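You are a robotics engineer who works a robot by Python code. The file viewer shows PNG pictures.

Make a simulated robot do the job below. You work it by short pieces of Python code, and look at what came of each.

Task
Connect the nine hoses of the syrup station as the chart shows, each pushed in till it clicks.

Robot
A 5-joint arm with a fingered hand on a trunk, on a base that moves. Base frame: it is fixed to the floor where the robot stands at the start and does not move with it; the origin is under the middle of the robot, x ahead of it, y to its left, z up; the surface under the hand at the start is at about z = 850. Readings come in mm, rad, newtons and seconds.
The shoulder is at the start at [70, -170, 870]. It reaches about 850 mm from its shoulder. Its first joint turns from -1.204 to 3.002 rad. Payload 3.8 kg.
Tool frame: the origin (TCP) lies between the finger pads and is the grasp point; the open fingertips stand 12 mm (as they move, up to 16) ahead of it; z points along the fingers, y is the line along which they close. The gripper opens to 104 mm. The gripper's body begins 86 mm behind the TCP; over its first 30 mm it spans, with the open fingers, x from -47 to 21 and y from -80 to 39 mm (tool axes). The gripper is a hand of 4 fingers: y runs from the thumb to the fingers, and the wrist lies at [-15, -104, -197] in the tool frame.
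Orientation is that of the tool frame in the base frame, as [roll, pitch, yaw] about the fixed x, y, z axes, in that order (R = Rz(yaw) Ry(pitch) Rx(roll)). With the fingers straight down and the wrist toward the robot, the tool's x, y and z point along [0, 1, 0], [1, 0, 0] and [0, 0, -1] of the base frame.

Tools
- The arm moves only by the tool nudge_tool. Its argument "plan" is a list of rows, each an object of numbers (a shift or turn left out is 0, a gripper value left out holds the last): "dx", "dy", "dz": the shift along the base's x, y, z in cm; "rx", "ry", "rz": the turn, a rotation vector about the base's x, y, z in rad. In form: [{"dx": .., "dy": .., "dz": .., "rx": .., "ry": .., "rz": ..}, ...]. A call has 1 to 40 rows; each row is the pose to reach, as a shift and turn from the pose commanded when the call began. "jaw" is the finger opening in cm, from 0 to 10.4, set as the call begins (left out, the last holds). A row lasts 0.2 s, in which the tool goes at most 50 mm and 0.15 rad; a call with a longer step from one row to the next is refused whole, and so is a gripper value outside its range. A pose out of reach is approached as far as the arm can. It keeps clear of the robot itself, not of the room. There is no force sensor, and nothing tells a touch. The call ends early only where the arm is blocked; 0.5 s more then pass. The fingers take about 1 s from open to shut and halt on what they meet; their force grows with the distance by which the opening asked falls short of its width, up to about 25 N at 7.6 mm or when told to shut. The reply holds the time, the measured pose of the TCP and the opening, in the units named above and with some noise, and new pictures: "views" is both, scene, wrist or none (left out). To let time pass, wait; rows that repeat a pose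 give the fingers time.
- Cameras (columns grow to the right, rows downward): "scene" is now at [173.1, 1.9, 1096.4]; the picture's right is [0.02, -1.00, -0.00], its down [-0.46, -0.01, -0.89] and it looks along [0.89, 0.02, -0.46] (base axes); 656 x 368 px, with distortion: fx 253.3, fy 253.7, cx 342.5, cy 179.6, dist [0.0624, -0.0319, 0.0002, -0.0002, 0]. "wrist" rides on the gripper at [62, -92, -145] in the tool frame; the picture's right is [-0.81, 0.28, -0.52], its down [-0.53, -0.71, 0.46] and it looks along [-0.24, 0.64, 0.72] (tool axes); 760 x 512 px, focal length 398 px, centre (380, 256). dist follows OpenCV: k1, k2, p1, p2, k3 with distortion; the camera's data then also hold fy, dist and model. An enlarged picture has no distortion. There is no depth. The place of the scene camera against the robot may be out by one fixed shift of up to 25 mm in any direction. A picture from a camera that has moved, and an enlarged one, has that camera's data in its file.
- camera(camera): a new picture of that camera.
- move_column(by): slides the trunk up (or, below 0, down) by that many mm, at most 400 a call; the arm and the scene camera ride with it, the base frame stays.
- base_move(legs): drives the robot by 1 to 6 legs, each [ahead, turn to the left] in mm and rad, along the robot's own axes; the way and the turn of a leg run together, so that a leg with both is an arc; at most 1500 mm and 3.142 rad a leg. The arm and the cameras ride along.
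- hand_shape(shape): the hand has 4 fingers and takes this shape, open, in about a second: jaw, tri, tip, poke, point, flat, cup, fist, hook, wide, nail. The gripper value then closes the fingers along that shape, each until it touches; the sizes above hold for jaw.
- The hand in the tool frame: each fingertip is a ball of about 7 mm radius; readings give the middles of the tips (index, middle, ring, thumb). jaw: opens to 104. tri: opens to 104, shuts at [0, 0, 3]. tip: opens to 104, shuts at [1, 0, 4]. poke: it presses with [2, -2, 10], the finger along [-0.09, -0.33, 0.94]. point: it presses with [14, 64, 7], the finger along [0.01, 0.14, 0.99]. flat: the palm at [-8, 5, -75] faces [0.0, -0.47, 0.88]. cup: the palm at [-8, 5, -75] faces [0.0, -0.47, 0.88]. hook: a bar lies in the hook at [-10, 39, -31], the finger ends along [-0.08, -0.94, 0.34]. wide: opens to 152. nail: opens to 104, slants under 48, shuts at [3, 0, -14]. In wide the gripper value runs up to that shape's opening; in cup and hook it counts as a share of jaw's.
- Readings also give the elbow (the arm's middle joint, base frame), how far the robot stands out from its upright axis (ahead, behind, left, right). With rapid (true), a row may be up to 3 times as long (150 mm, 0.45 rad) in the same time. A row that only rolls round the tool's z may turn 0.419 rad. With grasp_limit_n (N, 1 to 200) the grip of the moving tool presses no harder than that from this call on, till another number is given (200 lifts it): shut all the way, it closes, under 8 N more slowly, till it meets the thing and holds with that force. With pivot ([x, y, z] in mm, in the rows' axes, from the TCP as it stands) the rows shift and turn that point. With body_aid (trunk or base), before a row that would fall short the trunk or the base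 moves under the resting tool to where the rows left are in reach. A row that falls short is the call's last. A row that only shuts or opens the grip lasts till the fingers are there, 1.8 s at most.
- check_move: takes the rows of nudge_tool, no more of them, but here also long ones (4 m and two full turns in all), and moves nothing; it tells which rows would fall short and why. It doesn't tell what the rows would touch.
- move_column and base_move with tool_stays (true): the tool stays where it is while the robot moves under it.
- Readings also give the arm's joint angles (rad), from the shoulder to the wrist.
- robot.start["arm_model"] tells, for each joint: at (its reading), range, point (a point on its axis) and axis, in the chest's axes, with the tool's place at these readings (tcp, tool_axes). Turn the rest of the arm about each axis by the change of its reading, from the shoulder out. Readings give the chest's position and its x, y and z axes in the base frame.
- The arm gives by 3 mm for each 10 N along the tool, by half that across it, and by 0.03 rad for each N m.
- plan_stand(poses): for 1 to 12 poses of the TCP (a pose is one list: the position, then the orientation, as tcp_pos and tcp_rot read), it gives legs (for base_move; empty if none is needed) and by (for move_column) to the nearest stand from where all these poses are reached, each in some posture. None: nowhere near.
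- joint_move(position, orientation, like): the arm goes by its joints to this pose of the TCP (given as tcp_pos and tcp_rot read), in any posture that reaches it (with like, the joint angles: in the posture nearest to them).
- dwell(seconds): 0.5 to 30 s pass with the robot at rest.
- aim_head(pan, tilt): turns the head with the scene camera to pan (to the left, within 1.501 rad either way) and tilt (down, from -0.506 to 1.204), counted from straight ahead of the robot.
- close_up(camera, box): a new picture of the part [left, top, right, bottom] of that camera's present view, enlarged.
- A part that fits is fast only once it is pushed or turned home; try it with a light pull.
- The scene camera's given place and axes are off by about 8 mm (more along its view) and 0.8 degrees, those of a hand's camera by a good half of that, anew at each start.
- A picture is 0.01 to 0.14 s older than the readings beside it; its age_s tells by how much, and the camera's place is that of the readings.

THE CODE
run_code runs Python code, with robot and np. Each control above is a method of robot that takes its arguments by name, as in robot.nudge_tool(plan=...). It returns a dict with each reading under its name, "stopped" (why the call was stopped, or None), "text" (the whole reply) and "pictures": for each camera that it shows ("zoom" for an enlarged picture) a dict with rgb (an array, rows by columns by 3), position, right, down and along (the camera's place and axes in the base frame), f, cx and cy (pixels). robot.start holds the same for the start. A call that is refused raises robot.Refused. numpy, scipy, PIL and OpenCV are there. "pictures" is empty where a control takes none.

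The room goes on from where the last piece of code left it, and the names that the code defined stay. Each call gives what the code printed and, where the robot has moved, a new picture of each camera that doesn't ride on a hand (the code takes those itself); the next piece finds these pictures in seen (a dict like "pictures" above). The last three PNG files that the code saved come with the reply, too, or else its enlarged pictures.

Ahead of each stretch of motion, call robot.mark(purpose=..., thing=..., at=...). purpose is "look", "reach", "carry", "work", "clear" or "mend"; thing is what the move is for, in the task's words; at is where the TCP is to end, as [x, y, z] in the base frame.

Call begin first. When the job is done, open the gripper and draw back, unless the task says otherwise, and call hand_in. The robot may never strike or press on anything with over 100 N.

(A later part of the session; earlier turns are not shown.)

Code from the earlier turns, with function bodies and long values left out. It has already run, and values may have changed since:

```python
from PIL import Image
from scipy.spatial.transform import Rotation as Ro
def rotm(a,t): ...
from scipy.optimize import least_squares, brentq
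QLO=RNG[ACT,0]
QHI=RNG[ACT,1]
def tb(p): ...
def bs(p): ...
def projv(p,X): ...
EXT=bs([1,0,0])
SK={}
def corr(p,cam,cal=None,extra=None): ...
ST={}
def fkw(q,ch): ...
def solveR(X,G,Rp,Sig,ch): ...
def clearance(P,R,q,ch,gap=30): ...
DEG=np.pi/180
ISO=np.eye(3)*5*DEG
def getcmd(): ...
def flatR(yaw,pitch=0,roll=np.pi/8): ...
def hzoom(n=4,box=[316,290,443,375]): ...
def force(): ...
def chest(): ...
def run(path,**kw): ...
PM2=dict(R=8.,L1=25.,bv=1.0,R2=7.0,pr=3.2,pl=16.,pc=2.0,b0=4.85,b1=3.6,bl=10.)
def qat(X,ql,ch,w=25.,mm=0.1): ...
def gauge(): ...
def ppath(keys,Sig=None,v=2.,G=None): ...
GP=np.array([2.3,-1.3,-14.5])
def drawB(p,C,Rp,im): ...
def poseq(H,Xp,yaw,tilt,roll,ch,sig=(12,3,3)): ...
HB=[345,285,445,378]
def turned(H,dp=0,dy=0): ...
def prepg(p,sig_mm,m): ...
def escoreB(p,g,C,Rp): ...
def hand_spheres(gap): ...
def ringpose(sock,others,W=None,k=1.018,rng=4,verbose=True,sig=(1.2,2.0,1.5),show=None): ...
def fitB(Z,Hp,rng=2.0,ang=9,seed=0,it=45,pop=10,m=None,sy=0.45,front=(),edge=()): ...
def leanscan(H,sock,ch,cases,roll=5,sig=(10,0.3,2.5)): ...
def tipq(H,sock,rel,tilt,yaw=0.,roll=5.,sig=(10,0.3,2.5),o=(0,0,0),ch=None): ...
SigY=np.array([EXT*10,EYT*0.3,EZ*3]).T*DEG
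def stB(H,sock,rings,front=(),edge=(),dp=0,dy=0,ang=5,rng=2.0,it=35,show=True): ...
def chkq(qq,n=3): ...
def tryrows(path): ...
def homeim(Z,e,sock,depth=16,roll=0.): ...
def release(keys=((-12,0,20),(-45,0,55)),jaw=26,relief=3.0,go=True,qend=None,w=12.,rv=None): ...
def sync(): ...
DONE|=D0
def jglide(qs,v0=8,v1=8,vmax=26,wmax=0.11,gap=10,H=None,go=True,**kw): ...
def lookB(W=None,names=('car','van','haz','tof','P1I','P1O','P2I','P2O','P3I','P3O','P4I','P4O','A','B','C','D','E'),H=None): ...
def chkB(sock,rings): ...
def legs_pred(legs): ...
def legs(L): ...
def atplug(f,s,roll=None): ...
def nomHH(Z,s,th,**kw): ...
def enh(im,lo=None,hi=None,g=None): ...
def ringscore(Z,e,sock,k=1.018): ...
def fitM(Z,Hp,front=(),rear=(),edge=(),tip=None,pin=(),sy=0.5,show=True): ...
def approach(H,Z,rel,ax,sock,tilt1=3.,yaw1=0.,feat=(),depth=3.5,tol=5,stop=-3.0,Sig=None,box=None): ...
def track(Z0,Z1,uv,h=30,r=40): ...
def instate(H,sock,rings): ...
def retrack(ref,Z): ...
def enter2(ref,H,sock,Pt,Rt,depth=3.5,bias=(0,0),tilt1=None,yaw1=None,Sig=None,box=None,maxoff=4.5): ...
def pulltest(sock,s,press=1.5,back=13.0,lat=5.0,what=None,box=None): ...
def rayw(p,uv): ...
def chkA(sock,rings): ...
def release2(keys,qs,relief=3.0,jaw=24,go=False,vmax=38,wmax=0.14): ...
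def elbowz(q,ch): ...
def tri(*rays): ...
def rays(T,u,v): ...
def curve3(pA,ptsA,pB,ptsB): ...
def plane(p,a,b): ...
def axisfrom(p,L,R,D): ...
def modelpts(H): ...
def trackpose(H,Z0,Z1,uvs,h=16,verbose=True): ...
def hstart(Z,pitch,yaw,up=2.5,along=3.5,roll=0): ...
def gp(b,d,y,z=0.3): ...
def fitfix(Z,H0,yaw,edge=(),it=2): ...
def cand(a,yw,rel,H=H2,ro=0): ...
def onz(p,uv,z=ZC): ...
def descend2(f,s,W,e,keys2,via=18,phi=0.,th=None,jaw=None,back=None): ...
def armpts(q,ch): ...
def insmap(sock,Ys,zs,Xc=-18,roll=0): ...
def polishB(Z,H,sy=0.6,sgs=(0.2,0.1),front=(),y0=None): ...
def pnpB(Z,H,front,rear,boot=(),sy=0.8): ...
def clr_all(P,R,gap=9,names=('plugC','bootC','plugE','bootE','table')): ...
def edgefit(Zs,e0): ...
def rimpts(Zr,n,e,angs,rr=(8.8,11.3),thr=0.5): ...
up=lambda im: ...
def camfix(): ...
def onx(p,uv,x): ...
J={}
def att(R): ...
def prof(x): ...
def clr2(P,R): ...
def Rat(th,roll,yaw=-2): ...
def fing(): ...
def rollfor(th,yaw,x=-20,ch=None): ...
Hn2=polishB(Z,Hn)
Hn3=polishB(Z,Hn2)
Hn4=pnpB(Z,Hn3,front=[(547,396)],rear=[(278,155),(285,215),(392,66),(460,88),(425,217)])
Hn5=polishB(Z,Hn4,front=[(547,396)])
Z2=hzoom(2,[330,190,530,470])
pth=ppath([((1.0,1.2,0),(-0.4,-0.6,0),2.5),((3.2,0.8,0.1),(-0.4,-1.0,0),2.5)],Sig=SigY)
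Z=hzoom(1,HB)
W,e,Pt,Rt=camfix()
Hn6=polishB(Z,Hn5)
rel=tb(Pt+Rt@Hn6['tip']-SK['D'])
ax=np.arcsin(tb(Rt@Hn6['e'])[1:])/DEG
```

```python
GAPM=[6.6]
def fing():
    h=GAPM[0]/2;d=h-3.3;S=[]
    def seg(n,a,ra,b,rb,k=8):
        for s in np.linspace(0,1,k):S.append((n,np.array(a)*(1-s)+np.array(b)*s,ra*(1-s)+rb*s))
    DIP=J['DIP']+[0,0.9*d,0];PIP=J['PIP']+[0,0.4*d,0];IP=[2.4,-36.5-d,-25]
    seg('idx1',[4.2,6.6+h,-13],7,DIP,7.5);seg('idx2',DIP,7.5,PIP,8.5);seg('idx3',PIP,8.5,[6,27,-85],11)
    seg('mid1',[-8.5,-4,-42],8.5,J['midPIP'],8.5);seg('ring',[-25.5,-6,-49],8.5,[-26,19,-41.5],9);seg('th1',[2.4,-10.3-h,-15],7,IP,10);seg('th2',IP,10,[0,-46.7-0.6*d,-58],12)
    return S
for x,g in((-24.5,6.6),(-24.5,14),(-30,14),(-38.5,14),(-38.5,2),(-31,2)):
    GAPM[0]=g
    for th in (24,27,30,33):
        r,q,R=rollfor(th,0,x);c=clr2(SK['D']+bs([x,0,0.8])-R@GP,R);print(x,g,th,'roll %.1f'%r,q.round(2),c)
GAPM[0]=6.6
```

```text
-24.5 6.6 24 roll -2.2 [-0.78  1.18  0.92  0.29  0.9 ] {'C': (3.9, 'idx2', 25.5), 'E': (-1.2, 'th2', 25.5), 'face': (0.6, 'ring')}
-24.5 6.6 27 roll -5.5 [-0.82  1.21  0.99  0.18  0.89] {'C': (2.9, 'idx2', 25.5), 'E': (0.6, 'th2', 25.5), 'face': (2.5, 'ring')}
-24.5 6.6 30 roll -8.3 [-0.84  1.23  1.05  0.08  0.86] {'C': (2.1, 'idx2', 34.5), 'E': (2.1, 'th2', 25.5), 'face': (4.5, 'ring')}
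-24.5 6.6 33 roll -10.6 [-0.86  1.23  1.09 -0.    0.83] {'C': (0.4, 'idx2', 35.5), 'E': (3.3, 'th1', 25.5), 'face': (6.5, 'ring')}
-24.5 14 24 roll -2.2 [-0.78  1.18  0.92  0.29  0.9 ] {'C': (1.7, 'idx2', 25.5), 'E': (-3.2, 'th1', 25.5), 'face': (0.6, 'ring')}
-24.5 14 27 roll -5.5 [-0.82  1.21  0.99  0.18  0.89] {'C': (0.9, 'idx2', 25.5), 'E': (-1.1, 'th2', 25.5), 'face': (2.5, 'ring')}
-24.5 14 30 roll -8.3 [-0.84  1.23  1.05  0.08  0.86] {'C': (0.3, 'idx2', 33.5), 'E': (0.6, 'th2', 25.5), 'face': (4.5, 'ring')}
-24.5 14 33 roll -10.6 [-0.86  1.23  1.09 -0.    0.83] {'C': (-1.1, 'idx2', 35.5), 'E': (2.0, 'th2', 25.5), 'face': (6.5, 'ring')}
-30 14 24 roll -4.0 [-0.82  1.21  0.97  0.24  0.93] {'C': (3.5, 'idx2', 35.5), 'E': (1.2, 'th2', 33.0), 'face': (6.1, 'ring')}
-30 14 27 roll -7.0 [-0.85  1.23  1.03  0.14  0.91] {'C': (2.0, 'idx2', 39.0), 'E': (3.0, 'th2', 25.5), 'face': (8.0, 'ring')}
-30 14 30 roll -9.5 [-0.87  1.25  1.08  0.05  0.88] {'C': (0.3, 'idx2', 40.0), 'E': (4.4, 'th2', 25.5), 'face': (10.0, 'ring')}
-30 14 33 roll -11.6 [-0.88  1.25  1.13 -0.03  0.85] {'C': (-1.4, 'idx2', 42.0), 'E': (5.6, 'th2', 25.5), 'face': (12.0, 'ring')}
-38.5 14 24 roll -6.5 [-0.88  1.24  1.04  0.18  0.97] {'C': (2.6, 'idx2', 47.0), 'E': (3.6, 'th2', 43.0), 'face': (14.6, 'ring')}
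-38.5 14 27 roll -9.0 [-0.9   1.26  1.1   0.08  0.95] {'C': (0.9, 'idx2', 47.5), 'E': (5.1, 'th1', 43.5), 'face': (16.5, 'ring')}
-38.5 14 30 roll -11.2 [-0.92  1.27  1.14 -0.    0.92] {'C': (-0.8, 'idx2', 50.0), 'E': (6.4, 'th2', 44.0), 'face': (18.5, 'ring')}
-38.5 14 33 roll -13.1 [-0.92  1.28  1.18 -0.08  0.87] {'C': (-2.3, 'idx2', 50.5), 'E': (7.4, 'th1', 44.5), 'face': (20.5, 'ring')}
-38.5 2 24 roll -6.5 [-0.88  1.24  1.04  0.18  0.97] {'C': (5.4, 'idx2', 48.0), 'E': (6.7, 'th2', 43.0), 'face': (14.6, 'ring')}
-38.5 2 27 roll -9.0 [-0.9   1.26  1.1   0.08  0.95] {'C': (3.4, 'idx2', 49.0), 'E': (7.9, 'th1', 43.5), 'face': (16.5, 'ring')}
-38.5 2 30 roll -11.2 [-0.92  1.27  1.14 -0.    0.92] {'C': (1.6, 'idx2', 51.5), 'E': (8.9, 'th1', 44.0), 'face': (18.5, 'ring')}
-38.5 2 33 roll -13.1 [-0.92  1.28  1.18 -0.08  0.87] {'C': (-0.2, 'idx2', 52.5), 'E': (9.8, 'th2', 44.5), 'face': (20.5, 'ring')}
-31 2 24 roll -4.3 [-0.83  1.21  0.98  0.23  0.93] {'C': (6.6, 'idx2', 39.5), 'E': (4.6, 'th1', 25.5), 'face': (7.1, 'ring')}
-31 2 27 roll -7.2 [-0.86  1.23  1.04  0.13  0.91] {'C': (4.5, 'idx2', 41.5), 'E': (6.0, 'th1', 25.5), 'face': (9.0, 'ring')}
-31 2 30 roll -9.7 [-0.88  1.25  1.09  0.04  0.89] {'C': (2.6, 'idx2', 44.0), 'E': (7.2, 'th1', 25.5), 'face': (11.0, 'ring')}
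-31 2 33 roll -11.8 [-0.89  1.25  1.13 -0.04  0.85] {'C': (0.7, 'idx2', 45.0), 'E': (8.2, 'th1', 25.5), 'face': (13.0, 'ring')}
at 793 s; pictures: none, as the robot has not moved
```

```python
pth=ppath([((-12.2,2.2,-0.1),(0.3,2.3,0.3),4.5)],Sig=SigY);print(att(pth[-1]['R']),tb(pth[-1]['P']+pth[-1]['R']@GP-SK['D']).round(1))
robot.mark(purpose='mend',thing='black hose plug in D: ease off to shift the grip back',at=[float(v) for v in pth[-1]['P']])
run(pth);gauge()
Z=hzoom(1,HB);W,e,Pt,Rt=camfix();print('GP',tb(Pt+Rt@GP-SK['D']).round(1),'tool-cmd',tb(Pt-getcmd()[0]).round(1),force(),att(Rt),clr2(Pt,Rt))
Hn7=polishB(Z,Hn6)
rel=tb(Pt+Rt@Hn7['tip']-SK['D']);ax=np.arcsin(tb(Rt@Hn7['e'])[1:])/DEG;print('tip',rel.round(1),'axis',ax.round(1))
Image.fromarray(np.hstack([homeim(Z,e,'D',depth=10),Hn7['im']])).save('w.png')
```

```text
rows 3 u [-0.03  0.   -0.  ] q [-0.85  1.24  1.06  0.06  0.87] (-4.8, 'ringPIP', 'mix')
[30.8 -9.  -0.4] [-22.   -0.9   1.6]
t 793.9 tcp [717.4 -20.5 884. ] err [ 0.4  1.3 -2.2] [ 5. -3. 18.] gap 6.2 trunk+0 stopped: None
   push 6 N, side lean -0.4
tips [[3.5, 10.0, -13.3], [1.8, -13.6, -15.5]] gap 6.2
GP [-23.9  -1.1   0.7] tool-cmd [-1.8  0.1 -0.8] 5.6 [31.1 -8.6  0.5] {'C': (2.4, 'idx2', 34.5), 'E': (1.3, 'th2', 25.5), 'face': (4.7, 'ring')}
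in hand: along,side,up [5.22 0.03 0.62] pitch,yaw,roll [-3.3  3.8 -2. ] merit 9.1 tip [-26.3   0.7   4.2]
tips rel. plug (along, side, up): index [-4.8 11.6 -2. ] thumb [ -6.2 -11.9   0.8]
tip [10.3  1.  -0.8] axis [ 3.9 -3.2]
at 794 s; pictures: scene, z.png, w.png
```

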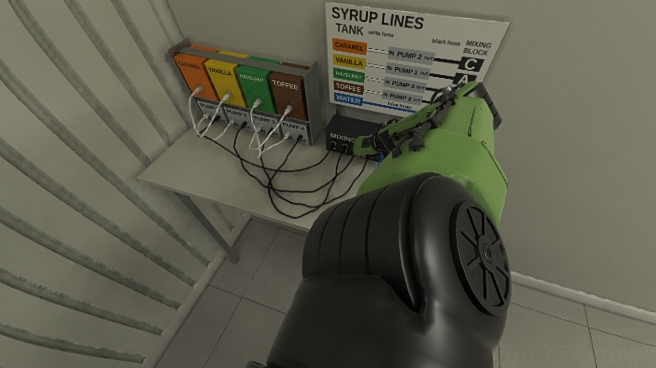

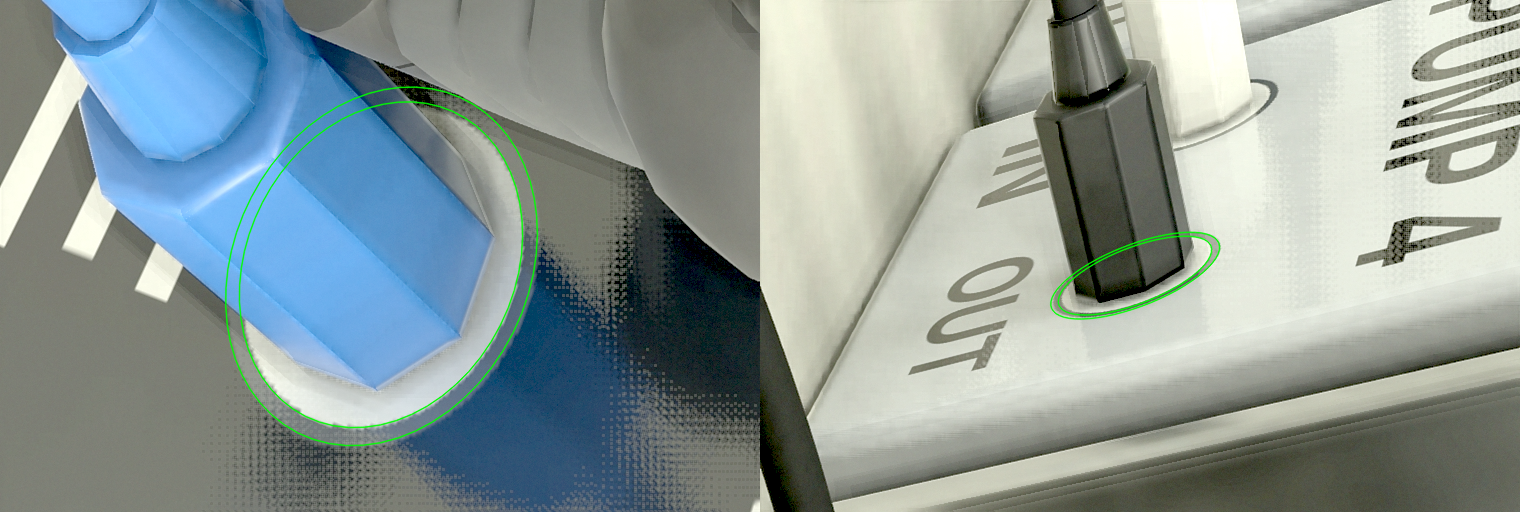

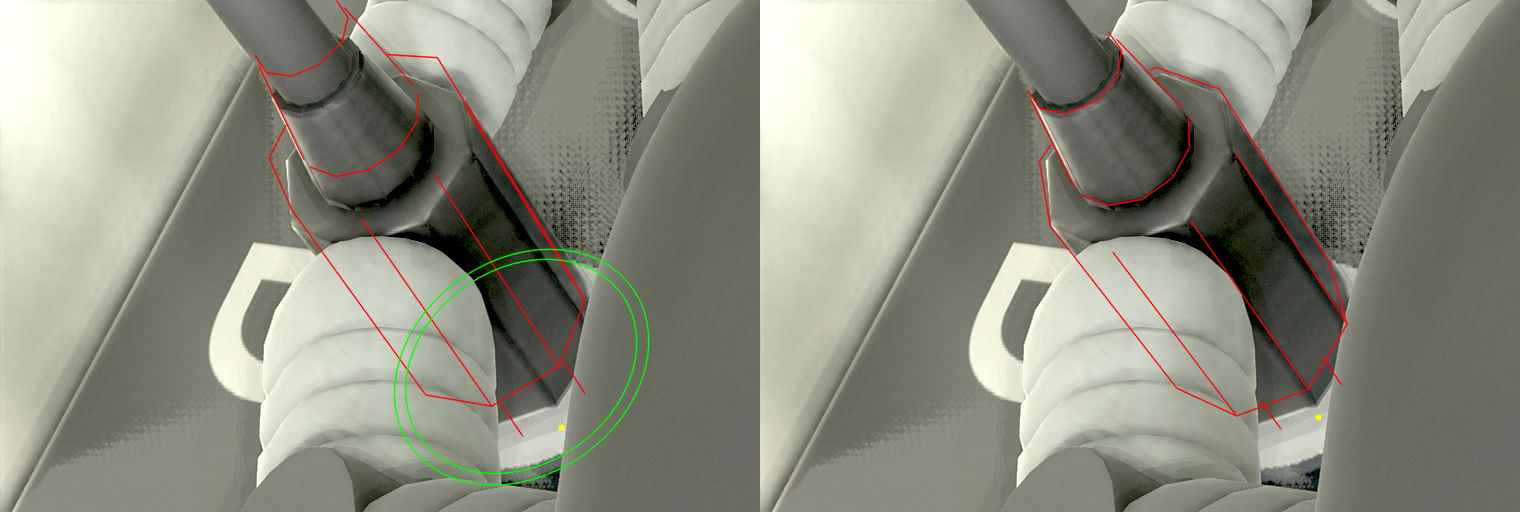

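```python
Hn7=pnpB(Z,Hn6,front=[(557,404)],rear=[(286,160),(292,224),(398,73),(464,95),(430,226)]);Hn7=polishB(Z,Hn7,front=[(557,404)])
rel=tb(Pt+Rt@Hn7['tip']-SK['D']);ax=np.arcsin(tb(Rt@Hn7['e'])[1:])/DEG;print('tip',rel.round(1),'axis',ax.round(1),'boot pinch',tb(Pt+Rt@(Hn7['C']-19.5*Hn7['e'])-SK['D']).round(1))
Image.fromarray(Hn7['im']).save('w.png')
pth=ppath([((-3,0.8,0.4),(0.3,1.0,0),3.0),((-14.5,1.2,0.8),(0.5,4.5,0),4.5)],Sig=SigY)
off=Pt-getcmd()[0];GAPM[0]=15.5
for s_ in pth:print(att(s_['R']),tb(s_['P']+off+s_['R']@GP-SK['D']).round(1),clr2(s_['P']+off,s_['R']))
GAPM[0]=6.6
```

```text
[[2], [5, 4, 7, 0, 2], []] [-0.4 -0.4 -0.8  1.8 -0.6  1.3  2.9 -0.4  0.1 -0.7 -0.7 -1.2 -0.3]
in hand: along,side,up [ 5.09 -0.81  1.49] pitch,yaw,roll [-5.8  1.5  0.2] merit 0.0 tip [-27.4  -1.3   2.4]
tips rel. plug (along, side, up): index [-5.3 12.2 -2.7] thumb [ -5.6 -11.3   0.2]
in hand: along,side,up [ 5.61 -0.67  1.23] pitch,yaw,roll [-4.9  2.4 -1.6] merit 13.0 tip [-27.5  -0.8   3.3]
tips rel. plug (along, side, up): index [-5.6 12.2 -2.5] thumb [ -6.3 -11.4   0.4]
tip [10.8 -0.2  0.7] axis [ 2.7 -1.5] boot pinch [-37.6  -2.5   2. ]
rows 5 u [-0.12  0.   -0.  ] q [-0.93  1.29  1.1   0.1   0.98] (1.4, 'thIP', 'plugE')
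[30.3 -9.7 -0.3] [-25.3  -0.4   1. ] {'C': (-0.3, 'idx2', 34.0), 'E': (1.6, 'th1', 25.5), 'face': (5.4, 'ring')}
[29.8 -9.6 -0.3] [-26.8  -0.    1.2] {'C': (-0.2, 'idx2', 35.5), 'E': (2.6, 'th1', 25.5), 'face': (6.6, 'ring')}
[28.6 -9.6 -0.1] [-30.7   0.1   1.3] {'C': (0.3, 'idx2', 40.0), 'E': (5.0, 'th1', 25.5), 'face': (9.7, 'ring')}
[27.5 -9.6  0.1] [-34.5   0.2   1.4] {'C': (0.4, 'idx2', 44.0), 'E': (5.9, 'th1', 39.5), 'face': (12.9, 'ring')}
[26.3 -9.7  0.3] [-38.3   0.4   1.6] {'C': (0.5, 'idx2', 47.5), 'E': (6.2, 'th1', 43.0), 'face': (16.0, 'ring')}
at 794 s; pictures: w.png
```

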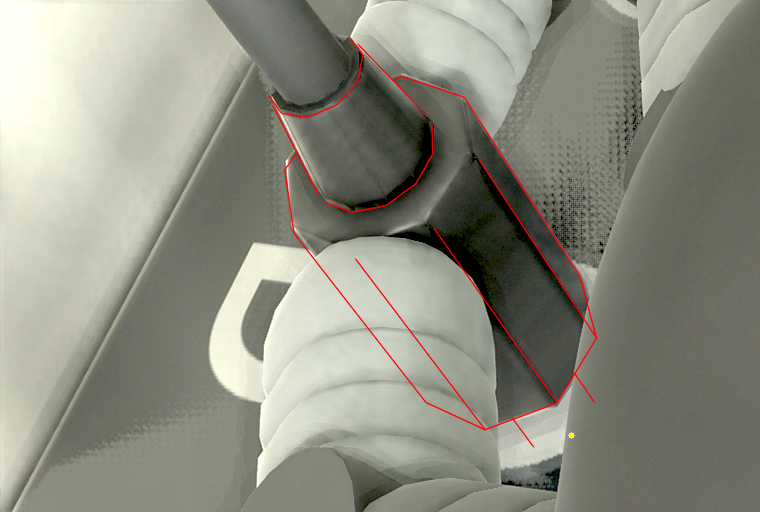

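```python
Pc,Rc=getcmd();h0=solveR(Pc+Rc@GP,GP,Rc,SigY,chest())
pth=[h0]+ppath([((-3,0.5,0.4),(0.8,1.8,0),3.0),((-14.5,0.4,0.4),(2.2,6.2,0),4.5)],Sig=SigY);print(att(pth[-1]['R']))
robot.mark(purpose='mend',thing='black hose plug in D: shift the grip to its boot',at=[float(v) for v in pth[-1]['P']])
run(pth,jaw=15.5);gauge();GAPM[0]=ST['gap']
Z=hzoom(2,HB);W,e,Pt,Rt=camfix();print('GP',tb(Pt+Rt@GP-SK['D']).round(1),'tool-cmd',tb(Pt-getcmd()[0]).round(1),force(),att(Rt),clr2(Pt,Rt))
Image.fromarray(np.hstack([homeim(Z,e,'D',depth=10.8),enh(Z['rgb'])])).save('w.png')
```

```text
rows 5 u [-0.15  0.    0.  ] q [-0.92  1.28  1.06  0.15  0.99] (1.2, 'thIP', 'plugE')
[24.6 -8.2  0.5]
t 795.6 tcp [699.7 -20.8 886.3] err [-1.4  0.4  0.7] [4. 2. 5.] gap 15.7 trunk+0 stopped: None
   push -1 N, side lean 0.2
tips [[2.9, 16.4, -13.7], [2.2, -15.8, -15.0]] gap 15.7
GP [-38.4  -1.1   2.4] tool-cmd [-1.9 -0.6  0.4] -0.6 [24.7 -8.1  0.8] {'C': (3.3, 'idx2', 47.5), 'E': (5.3, 'th1', 42.5), 'face': (15.3, 'ring')}
at 796 s; pictures: scene, z.png, w.png
```

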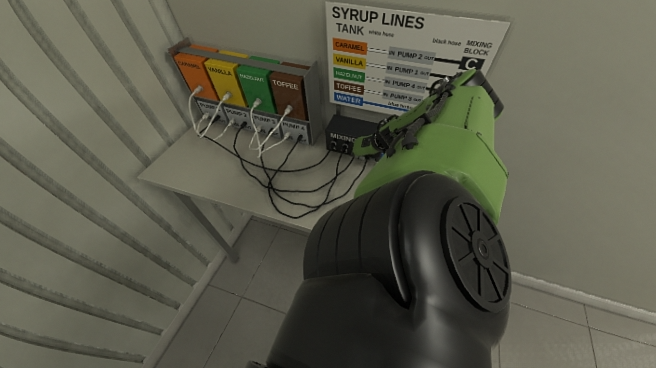

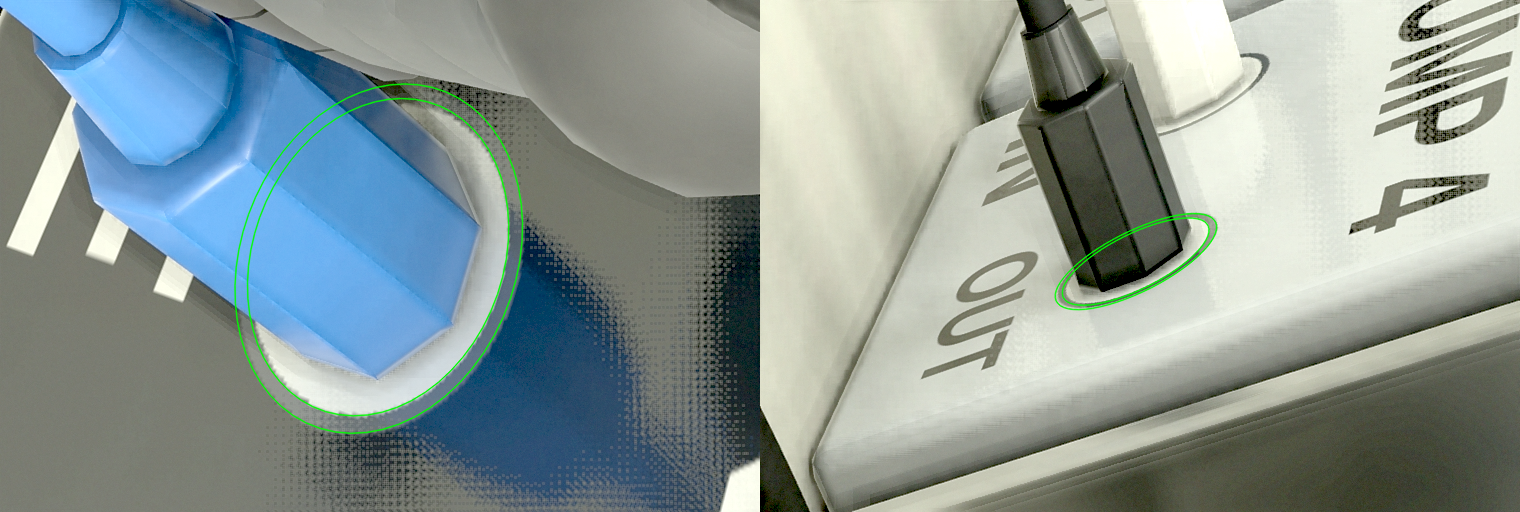

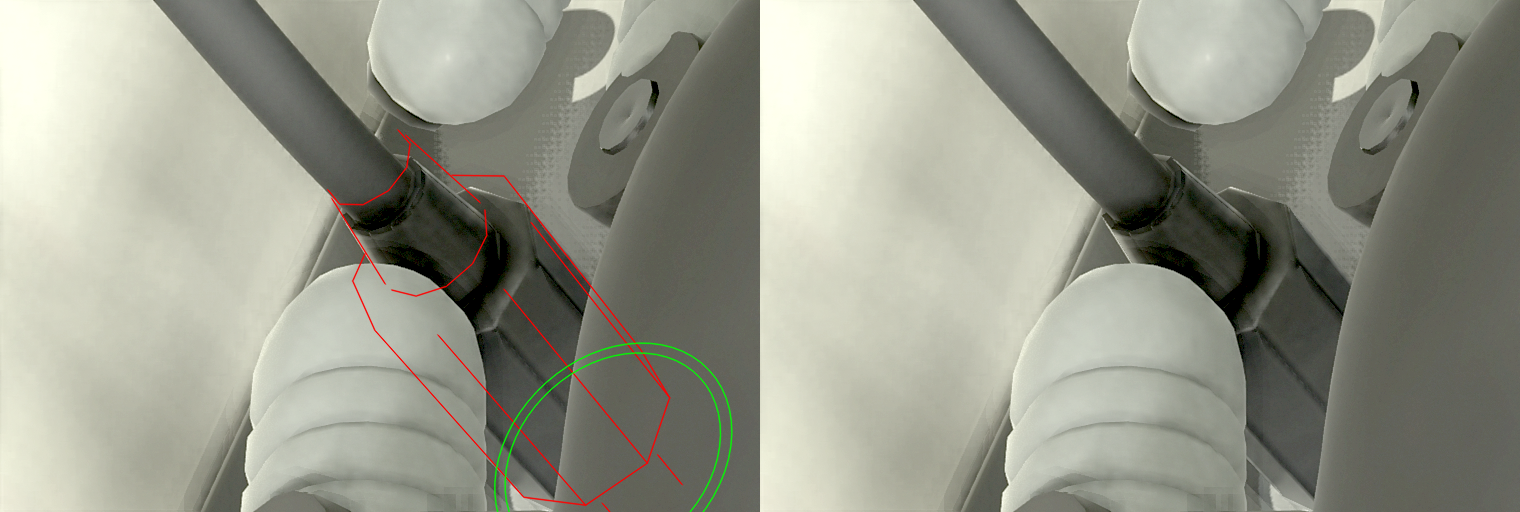

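```python
p=corr(Z,'wrist',extra=e)
def plugat(y):
    R=flatR(0,0,0);R=Ro.from_rotvec(bs([0,-y[2],y[1]])*DEG).as_matrix()@R@rotm(np.array([1.,0,0]),y[3]*DEG)
    piv=SK['D']+EXT*y[0]*0.5+bs([0,y[4],y[5]]);return piv+R[:,0]*(y[0]*0.5-29),R
an=np.pi/8+np.arange(8)*np.pi/4
rear=np.array([(470,187),(527,203),(537,260),(497,328)],float);boot=np.array([(347,217),(410,156)],float)
def res(y):
    C,R=plugat(y);V=8*(np.outer(np.cos(an),R[:,1])+np.outer(np.sin(an),R[:,2]));e_=R[:,0];w=p['position']-C;w-=e_*(w@e_);w/=np.linalg.norm(w);tt=np.cross(e_,w)
    A=projv(p,C-11.8*e_+V);Bc=C-e_*(13+PM2['bl']);B=projv(p,np.array([Bc+tt*PM2['b1'],Bc-tt*PM2['b1']]))
    return np.concatenate([A[np.argmin(((A-u)**2).sum(1))]-u for u in rear]+[0.4*(B[np.argmin(((B-u)**2).sum(1))]-u) for u in boot]+[y[4:6]*6,y[1:3]*0.5])
r=min((least_squares(res,[d,0,0,ro,0,0]) for d in(10,13) for ro in(-15,-8,0,8,15)),key=lambda r:r.cost);print(r.x.round(1),r.fun.round(1))
C_,R_=plugat(r.x);print('rear face',tb(C_-13*R_[:,0]-SK['D']).round(1),'boot',tb(C_-19.5*R_[:,0]-SK['D']).round(1))
t=np.array(ST['tips'])[[0,3]];print([tb(Pt+Rt@a-SK['D']).round(1) for a in t])
Image.fromarray(drawB(p,C_,R_,enh(Z['rgb']))).save('w.png')
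```

```text
[12.4  1.  -0.4 13.6  0.   0. ] [ 0.7 -0.2 -1.3  0.3  1.   0.9 -0.2 -1.3 -2.2  1.1  1.7 -0.2  0.   0.1  0.5 -0.2]
rear face [-29.6  -0.6   0.3] boot [-36.1  -0.8   0.3]
[array([-38.9,  16.2,  -1. ]), array([-38.4, -15.4,   4.9])]
at 796 s; pictures: w.png
```

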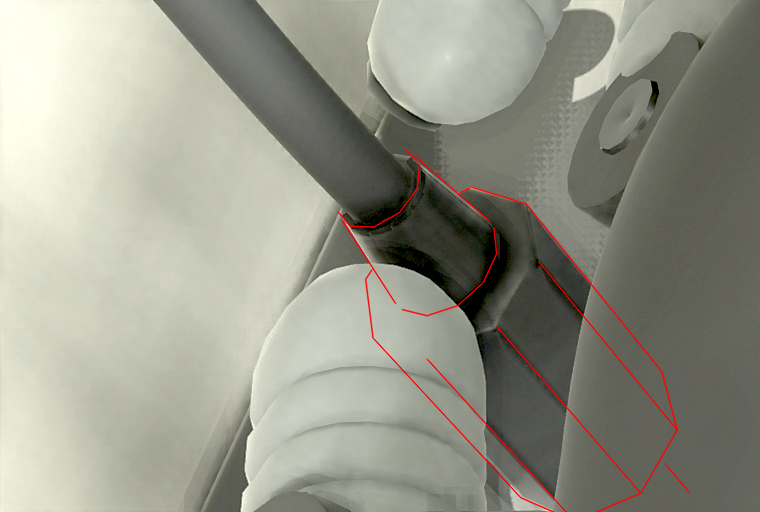

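```python
pth=ppath([((1.8,0.6,-1.4),(0.8,0,0),4.0)],Sig=SigY);pth=pth+[pth[-1]]*2;print(att(pth[-1]['R']))
robot.mark(purpose='reach',thing='boot of the black hose plug in D',at=[float(v) for v in pth[-1]['P']])
run(pth,jaw=0);gauge();GAPM[0]=ST['gap']
Z=hzoom(2,HB);W,e,Pt,Rt=camfix();print('GP',tb(Pt+Rt@GP-SK['D']).round(1),'tool-cmd',tb(Pt-getcmd()[0]).round(1),force(),att(Rt),clr2(Pt,Rt))
t=np.array(ST['tips'])[[0,3]];print([tb(Pt+Rt@a-SK['D']).round(1) for a in t])
p=corr(Z,'wrist',extra=e);Image.fromarray(np.hstack([drawB(p,C_,R_,enh(Z['rgb'])),enh(Z['rgb'])])).save('w.png')
```

```text
rows 1 u [ 0.11 -0.   -0.  ] q [-0.87  1.24  1.03  0.18  0.95] (3.2, 'thIP', 'bootE')
[24.6 -6.3  0.4]
t 796.8 tcp [702.3 -19.4 882.8] err [-0.6  0.8 -1.4] [-1. -0.  7.] gap 3.3 trunk+0 stopped: None
   push -0 N, side lean -0.1
tips [[5.5, 7.8, -13.1], [2.5, -10.3, -15.7]] gap 3.3
GP [-35.8  -0.4  -0.4] tool-cmd [-1.1 -0.4 -1. ] -0.1 [24.7 -6.5  0.7] {'C': (4.4, 'idx2', 46.0), 'E': (5.1, 'th2', 40.0), 'face': (12.7, 'ring')}
[array([-38.3,   8.4,  -4.1]), array([-36.4,  -9.2,   1.6])]
at 797 s; pictures: scene, z.png, w.png
```

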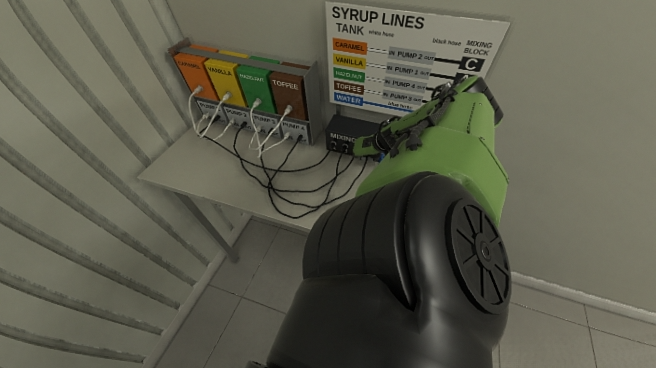

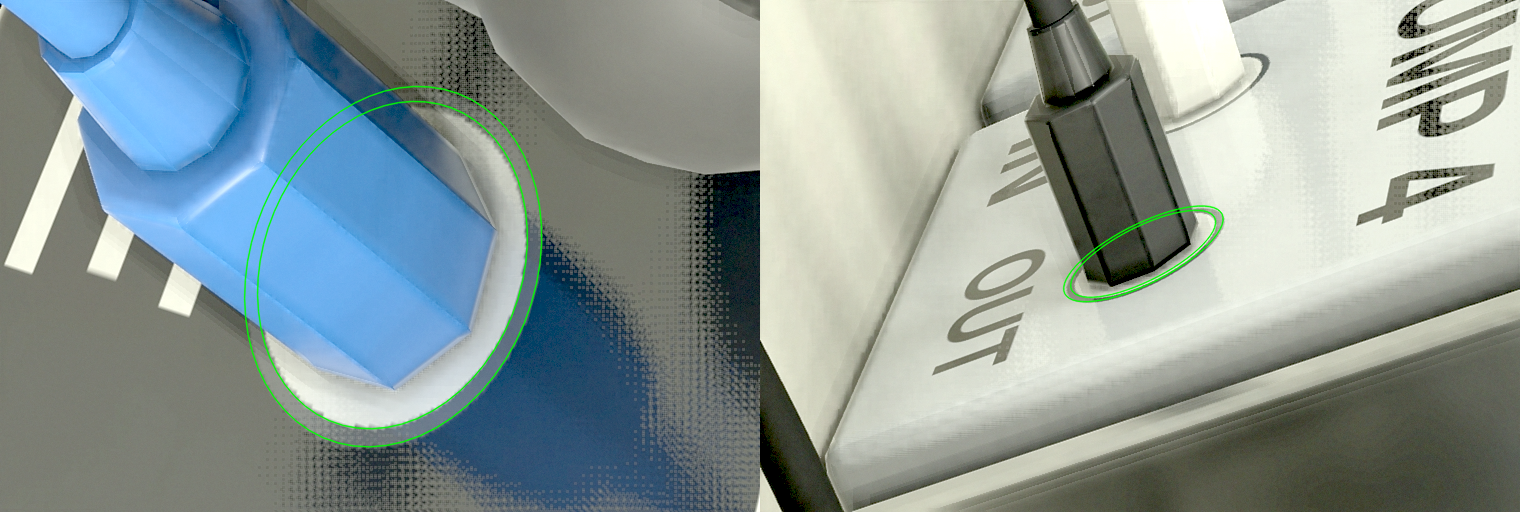

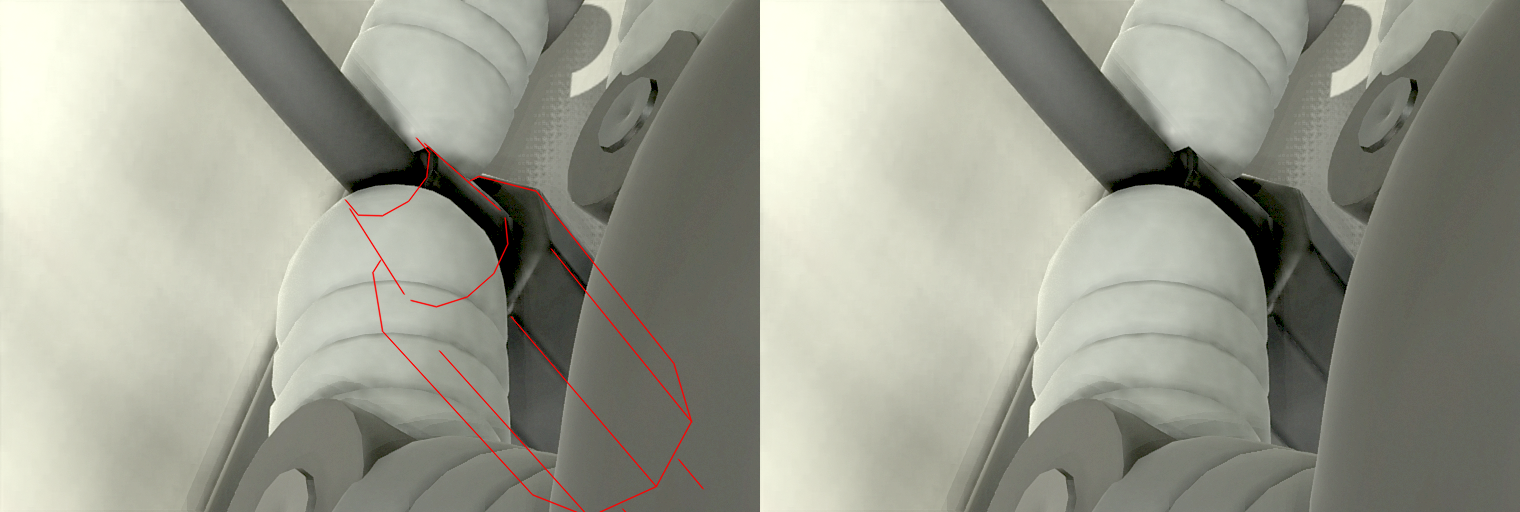

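```python
pth=ppath([((3,-0.3,0.9),(0.6,0,0),3.0),((11,-2.6,1.4),(1.6,-0.5,-0.6),2.8)],Sig=SigY);print(att(pth[-1]['R']))
robot.mark(purpose='work',thing='push the black hose plug into D till it clicks',at=[float(v) for v in pth[-1]['P']])
run(pth);gauge();GAPM[0]=ST['gap']
Z=hzoom(2,HB);W,e,Pt,Rt=camfix();print('GP',tb(Pt+Rt@GP-SK['D']).round(1),'tool-cmd',tb(Pt-getcmd()[0]).round(1),force(),att(Rt),clr2(Pt,Rt))
t=np.array(ST['tips'])[[0,3]];print([tb(Pt+Rt@a-SK['D']).round(1) for a in t])
p=corr(Z,'wrist',extra=e);Image.fromarray(np.hstack([drawB(p,*plugat([16,0,0,13.6,0,0]),enh(Z['rgb'])),enh(Z['rgb'])])).save('w.png')
```

```text
rows 6 u [0. 0. 0.] q [-0.83  1.21  0.97  0.23  0.92] (-1.6, 'thIP', 'plugE')
[25.1 -4.7 -0.2]
t 798.4 tcp [707.2 -20.4 883.3] err [-6.8  2.1 -2.4] [ 9.  5. 14.] gap 2.5 trunk+0 stopped: None
   push 19 N, side lean 0.4
tips [[4.0, 7.1, -13.4], [2.5, -10.3, -15.7]] gap 2.5
GP [-31.1   0.1  -0.5] tool-cmd [-7.5  2.8 -2.6] 18.6 [24.7 -4.3  0.7] {'C': (5.5, 'idx2', 41.5), 'E': (3.8, 'th2', 25.5), 'face': (7.9, 'ring')}
[array([-32.3,   8.3,  -2.9]), array([-31.7,  -8.8,   1.2])]
at 798 s; pictures: scene, z.png, w.png
```

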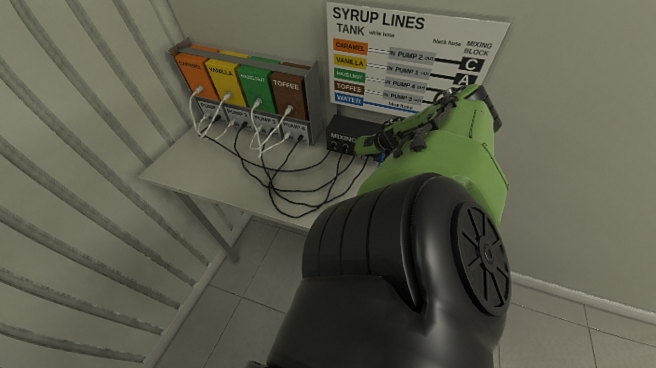

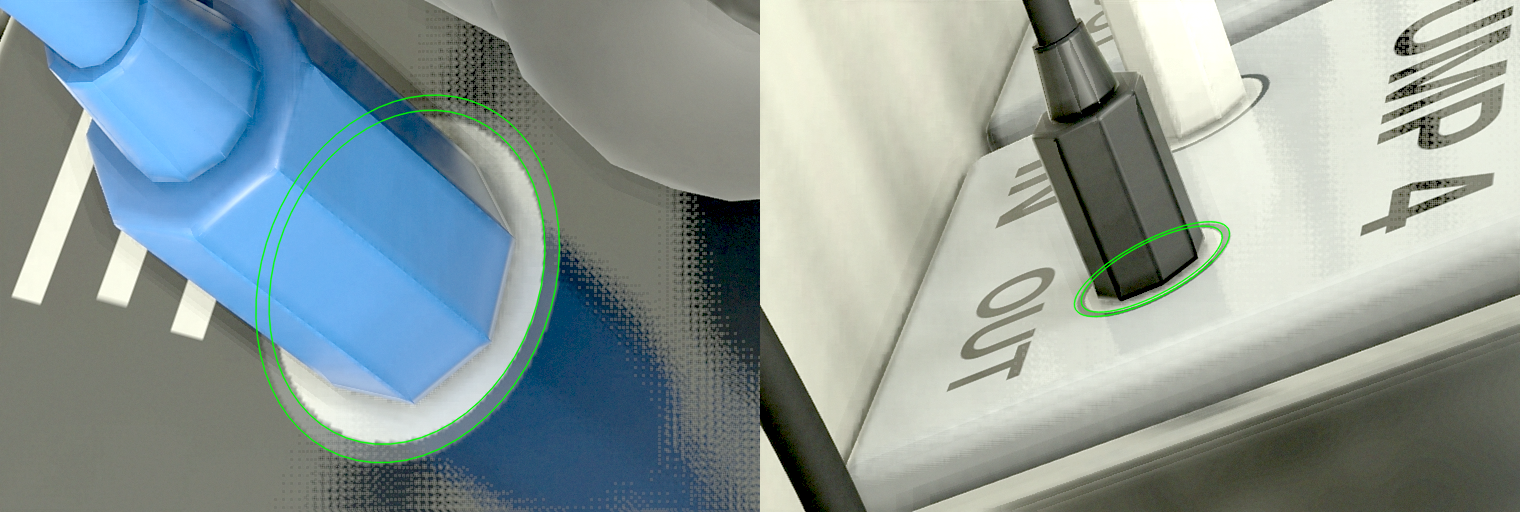

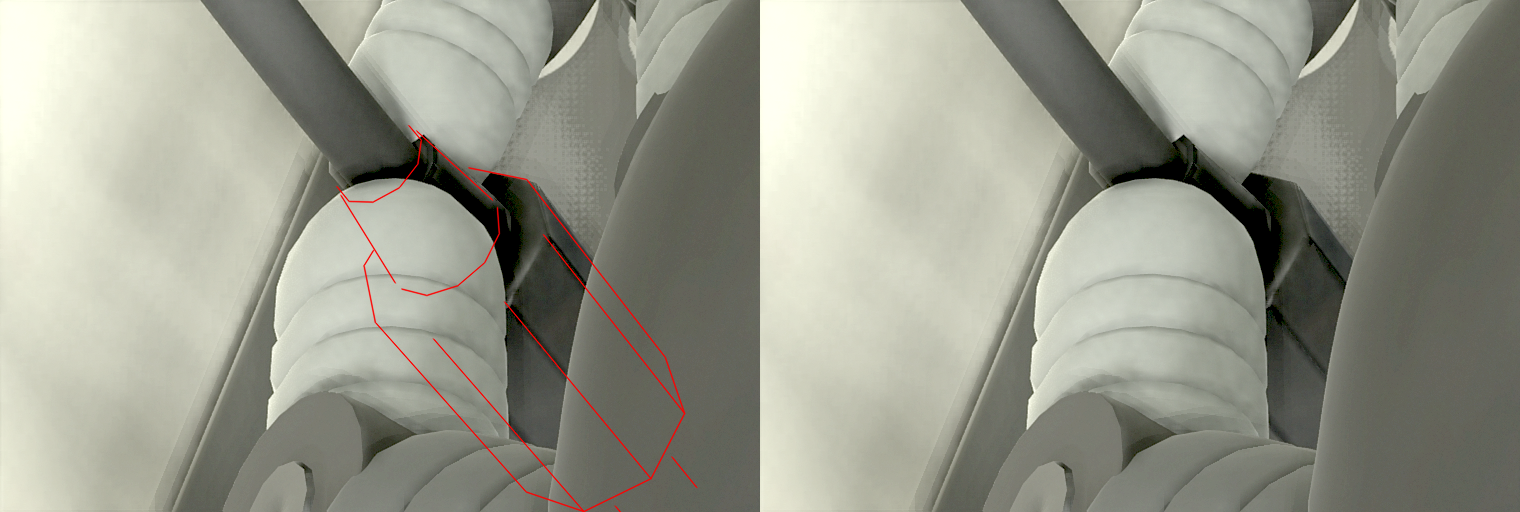

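```python
pulltest('D',-1,press=2.0,back=14.0,lat=5.0);Image.open('z.png').save('w2.png');GAPM[0]=ST['gap']
Z=hzoom(2,HB);W,e,Pt,Rt=camfix();print('GP',tb(Pt+Rt@GP-SK['D']).round(1),'tool-cmd',tb(Pt-getcmd()[0]).round(1),force(),att(Rt),clr2(Pt,Rt))
t=np.array(ST['tips'])[[0,3]];print([tb(Pt+Rt@a-SK['D']).round(1) for a in t])
p=corr(Z,'wrist',extra=e);Image.fromarray(np.hstack([drawB(p,*plugat([16,0,0,13.6,0,0]),enh(Z['rgb'])),enh(Z['rgb'])])).save('w.png')
```

```text
rows 2 u [ 0.03 -0.   -0.  ] q [-0.82  1.21  0.96  0.24  0.92] (-1.8, 'thIP', 'plugE')
t 798.8 tcp [707.2 -20.3 883.3] err [-8.8  2.1 -2.4] [ 3.  5. 12.] gap 2.6 trunk+0 stopped: None
   push 19 N, side lean 0.4
rows 4 u [-0.3   0.01  0.01] q [-0.89  1.26  1.06  0.14  0.98] (-0.9, 'thIP', 'plugE')
t 800.0 tcp [705.9 -19.6 885.4] err [ 3.8 -1.5 -0.3] [ 1. -0.  2.] gap 0.5 trunk+0 stopped: None
   push -10 N, side lean 0.0
tips [[4.0, 6.7, -12.8], [3.3, -9.6, -14.7]] gap 0.5
GP [-33.9  -0.4   1.5] tool-cmd [ 1.8 -2.8 -0.5] -9.8 [25.2 -7.4  0.1] {'C': (5.7, 'idx2', 44.0), 'E': (7.5, 'th1', 35.5), 'face': (10.9, 'ring')}
[array([-34.7,   7.2,  -1.8]), array([-34.9,  -8.7,   2.3])]
at 800 s; pictures: scene, w2.png, z.png, w.png
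```

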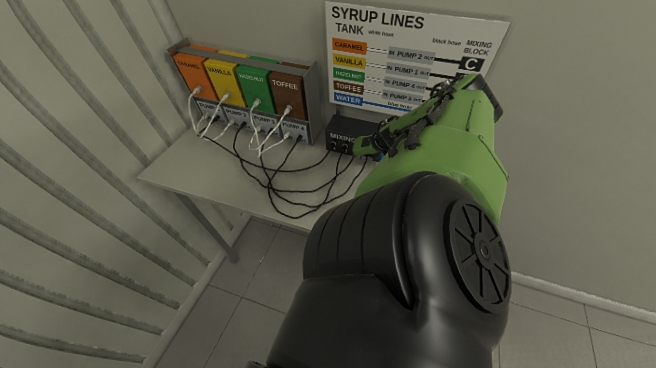

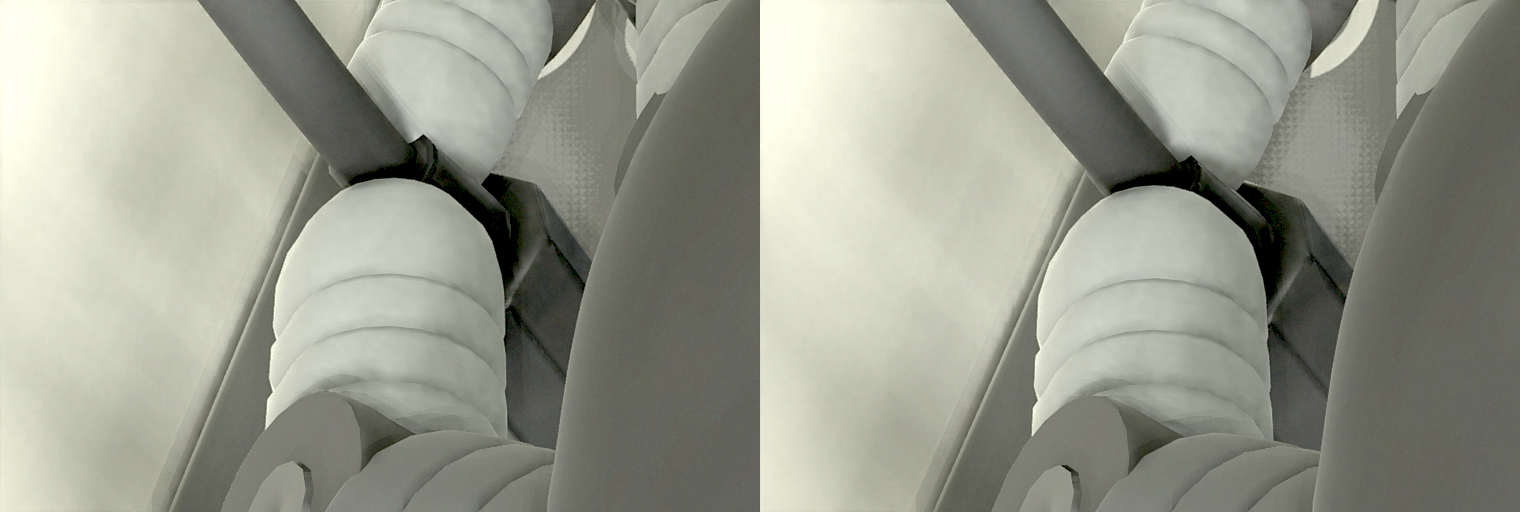

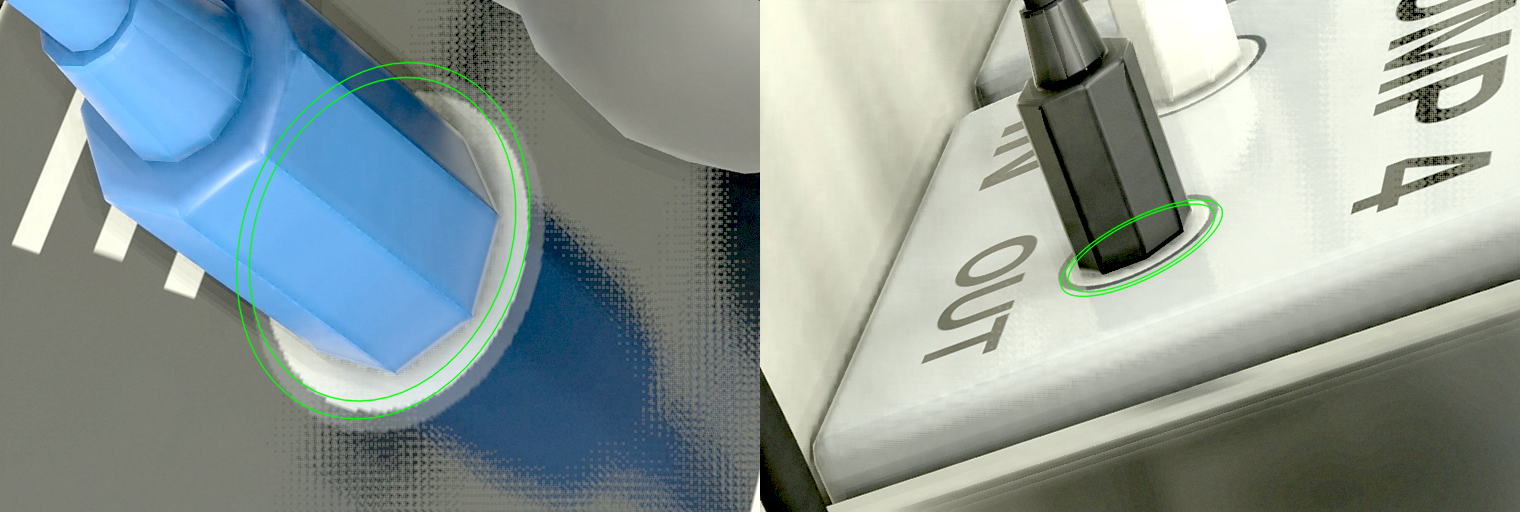

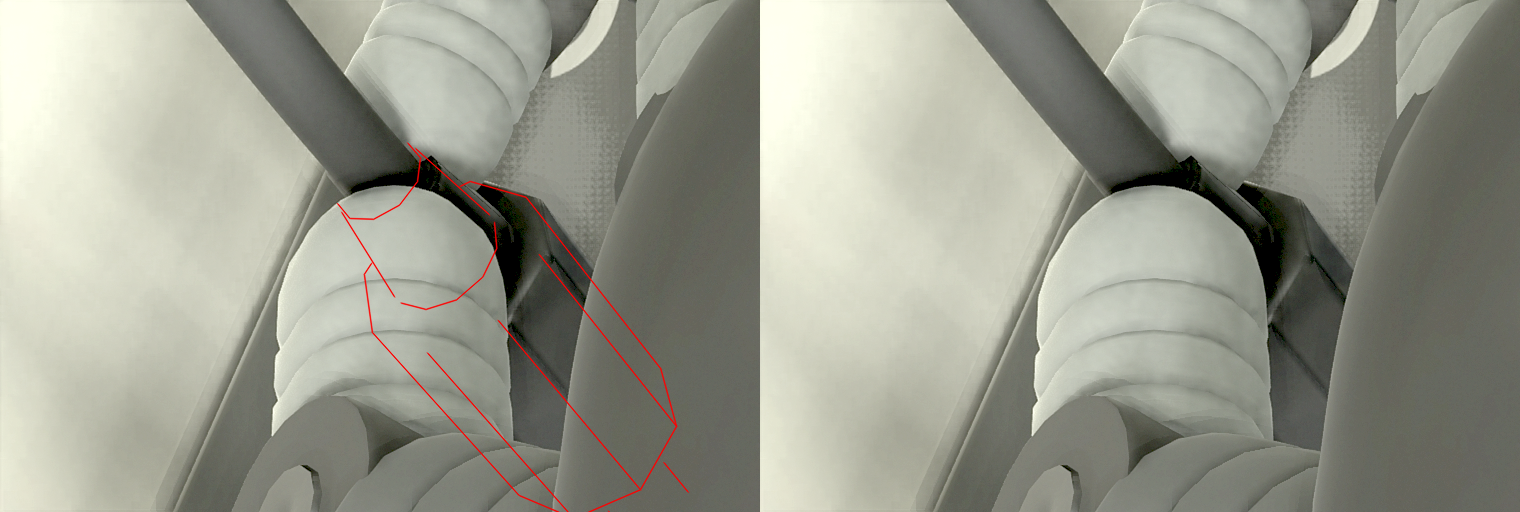

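```python
DONE.add('D');ch=chest();Pc,Rc=getcmd();X0=tb(Pc+Rc@GP);qn=solveR(Pc+Rc@GP,GP,Rc,ISO,ch)['q'];print(X0.round(1),qn.round(2),QLO,QHI)
q1=qat(X0+[-14,0,42],qn,ch);P1,R1=fkw(q1,ch);print(q1.round(2),att(R1),tb(P1+R1@GP).round(0))
pth=release2([np.array([-2,-1,9]),np.array([-7,-1,24])],[q1],relief=2.0,jaw=19)
GAPM[0]=19
for s_ in pth:print(att(s_['R']),tb(s_['P']+s_['R']@GP-SK['D']).round(1),clr2(s_['P'],s_['R']))
for d in ([-90,-40,130],[-130,-60,130],[-130,-100,150],[-160,-100,150],[-100,-120,150]):
    q2=qat(X0+d,q1,ch);P2,R2=fkw(q2,ch);print(d,q2.round(2),att(R2),tb(P2+R2@GP).round(0),clearance(P2,R2,q2,ch,80))
```

```text
[693.8 -17.8 897.9] [-0.89  1.27  1.06  0.14  0.98] [-1.152 -0.401  0.035 -2.007 -3.002] [2.967 2.566 2.513 2.007 3.002]
[-1.05  1.43  0.95  0.56  1.04] [ 15.9 -10.7  15.6] [681. -17. 937.]
rows 3 min clear (17.8, 'ringPIP', 'mix') min margin 0.10
   [696. -18. 898.] [-0.88  1.26  1.05  0.15  0.97] theta 25 (2.4, 'idxDIP', 'bootC')
   [694. -18. 902.] [-0.92  1.29  1.07  0.15  1.01] theta 24 (4.3, 'idxDIP', 'bootC')
   [693. -19. 916.] [-1.01  1.38  1.05  0.25  1.14] theta 20 (11.3, 'ringPIP', 'mix')
   [687. -16. 926.] [-1.04  1.41  1.01  0.39  1.15] theta 17 (17.8, 'ringPIP', 'mix')
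   [682. -16. 934.] [-1.05  1.43  0.96  0.52  1.08] theta 16 (25.3, 'ringKn', 'mix')
   [681. -17. 937.] [-1.05  1.43  0.95  0.56  1.04] theta 16 (27.7, 'ringKn', 'mix')
every row is in reach
[25.4 -7.  -0.3] [-33.7   2.5   2. ] {'C': (-0.2, 'idx2', 40.0), 'E': (5.0, 'th2', 35.5), 'face': (10.6, 'ring')}
[25.4 -7.  -0.3] [-33.7   2.5   2. ] {'C': (-0.2, 'idx2', 40.0), 'E': (5.0, 'th2', 35.5), 'face': (10.6, 'ring')}
[24.5 -8.1 -0. ] [-35.    2.1   6.5] {'C': (2.7, 'idx2', 41.0), 'E': (9.9, 'th1', 35.5), 'face': (11.4, 'ring')}
[ 20.2 -10.1   1.2] [-36.9   1.1  19.8] {'C': (12.1, 'idx1', 41.0), 'E': (21.6, 'th1', 25.5), 'face': (11.1, 'ring')}
[ 16.9 -10.5   6. ] [-42.8   4.3  29.9] {'C': (19.6, 'idx2', 49.0), 'E': (32.5, 'th1', 25.5), 'face': (16.9, 'ring')}
[ 15.9 -10.7  13.1] [-47.2   4.6  38.5] {'C': (28.0, 'idx1', 57.0), 'E': (40.4, 'th1', 25.5), 'face': (21.1, 'ring')}
[ 15.9 -10.7  15.6] [-48.3   3.8  40.8] {'C': (30.7, 'idx2', 59.5), 'E': (42.1, 'th1', 25.5), 'face': (22.3, 'ring')}
[-90, -40, 130] [-1.05  1.42  0.67  1.47  1.18] [-18.5   7.   28.1] [ 605.  -56. 1025.] (45.0, 'wrist', 'chart')
[-130, -60, 130] [-1.05  1.37  0.72  1.58  1.19] [-28.4  13.4  27.6] [ 564.  -76. 1025.] (58.3, 'wrist', 'chart')
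[-130, -100, 150] [-1.05  1.31  0.61  1.76  1.22] [-33.8  15.5  24.5] [ 565. -116. 1044.] (49.0, 'wrist', 'chart')
[-160, -100, 150] [-1.05  1.3   0.69  1.8   1.22] [-40.3  20.4  24.6] [ 534. -116. 1044.] (63.8, 'wrist', 'chart')
[-100, -120, 150] [-1.05  1.29  0.49  1.74  1.22] [-27.9  10.7  21.4] [ 595. -136. 1044.] (38.4, 'wrist', 'chart')
at 800 s; pictures: scene
```

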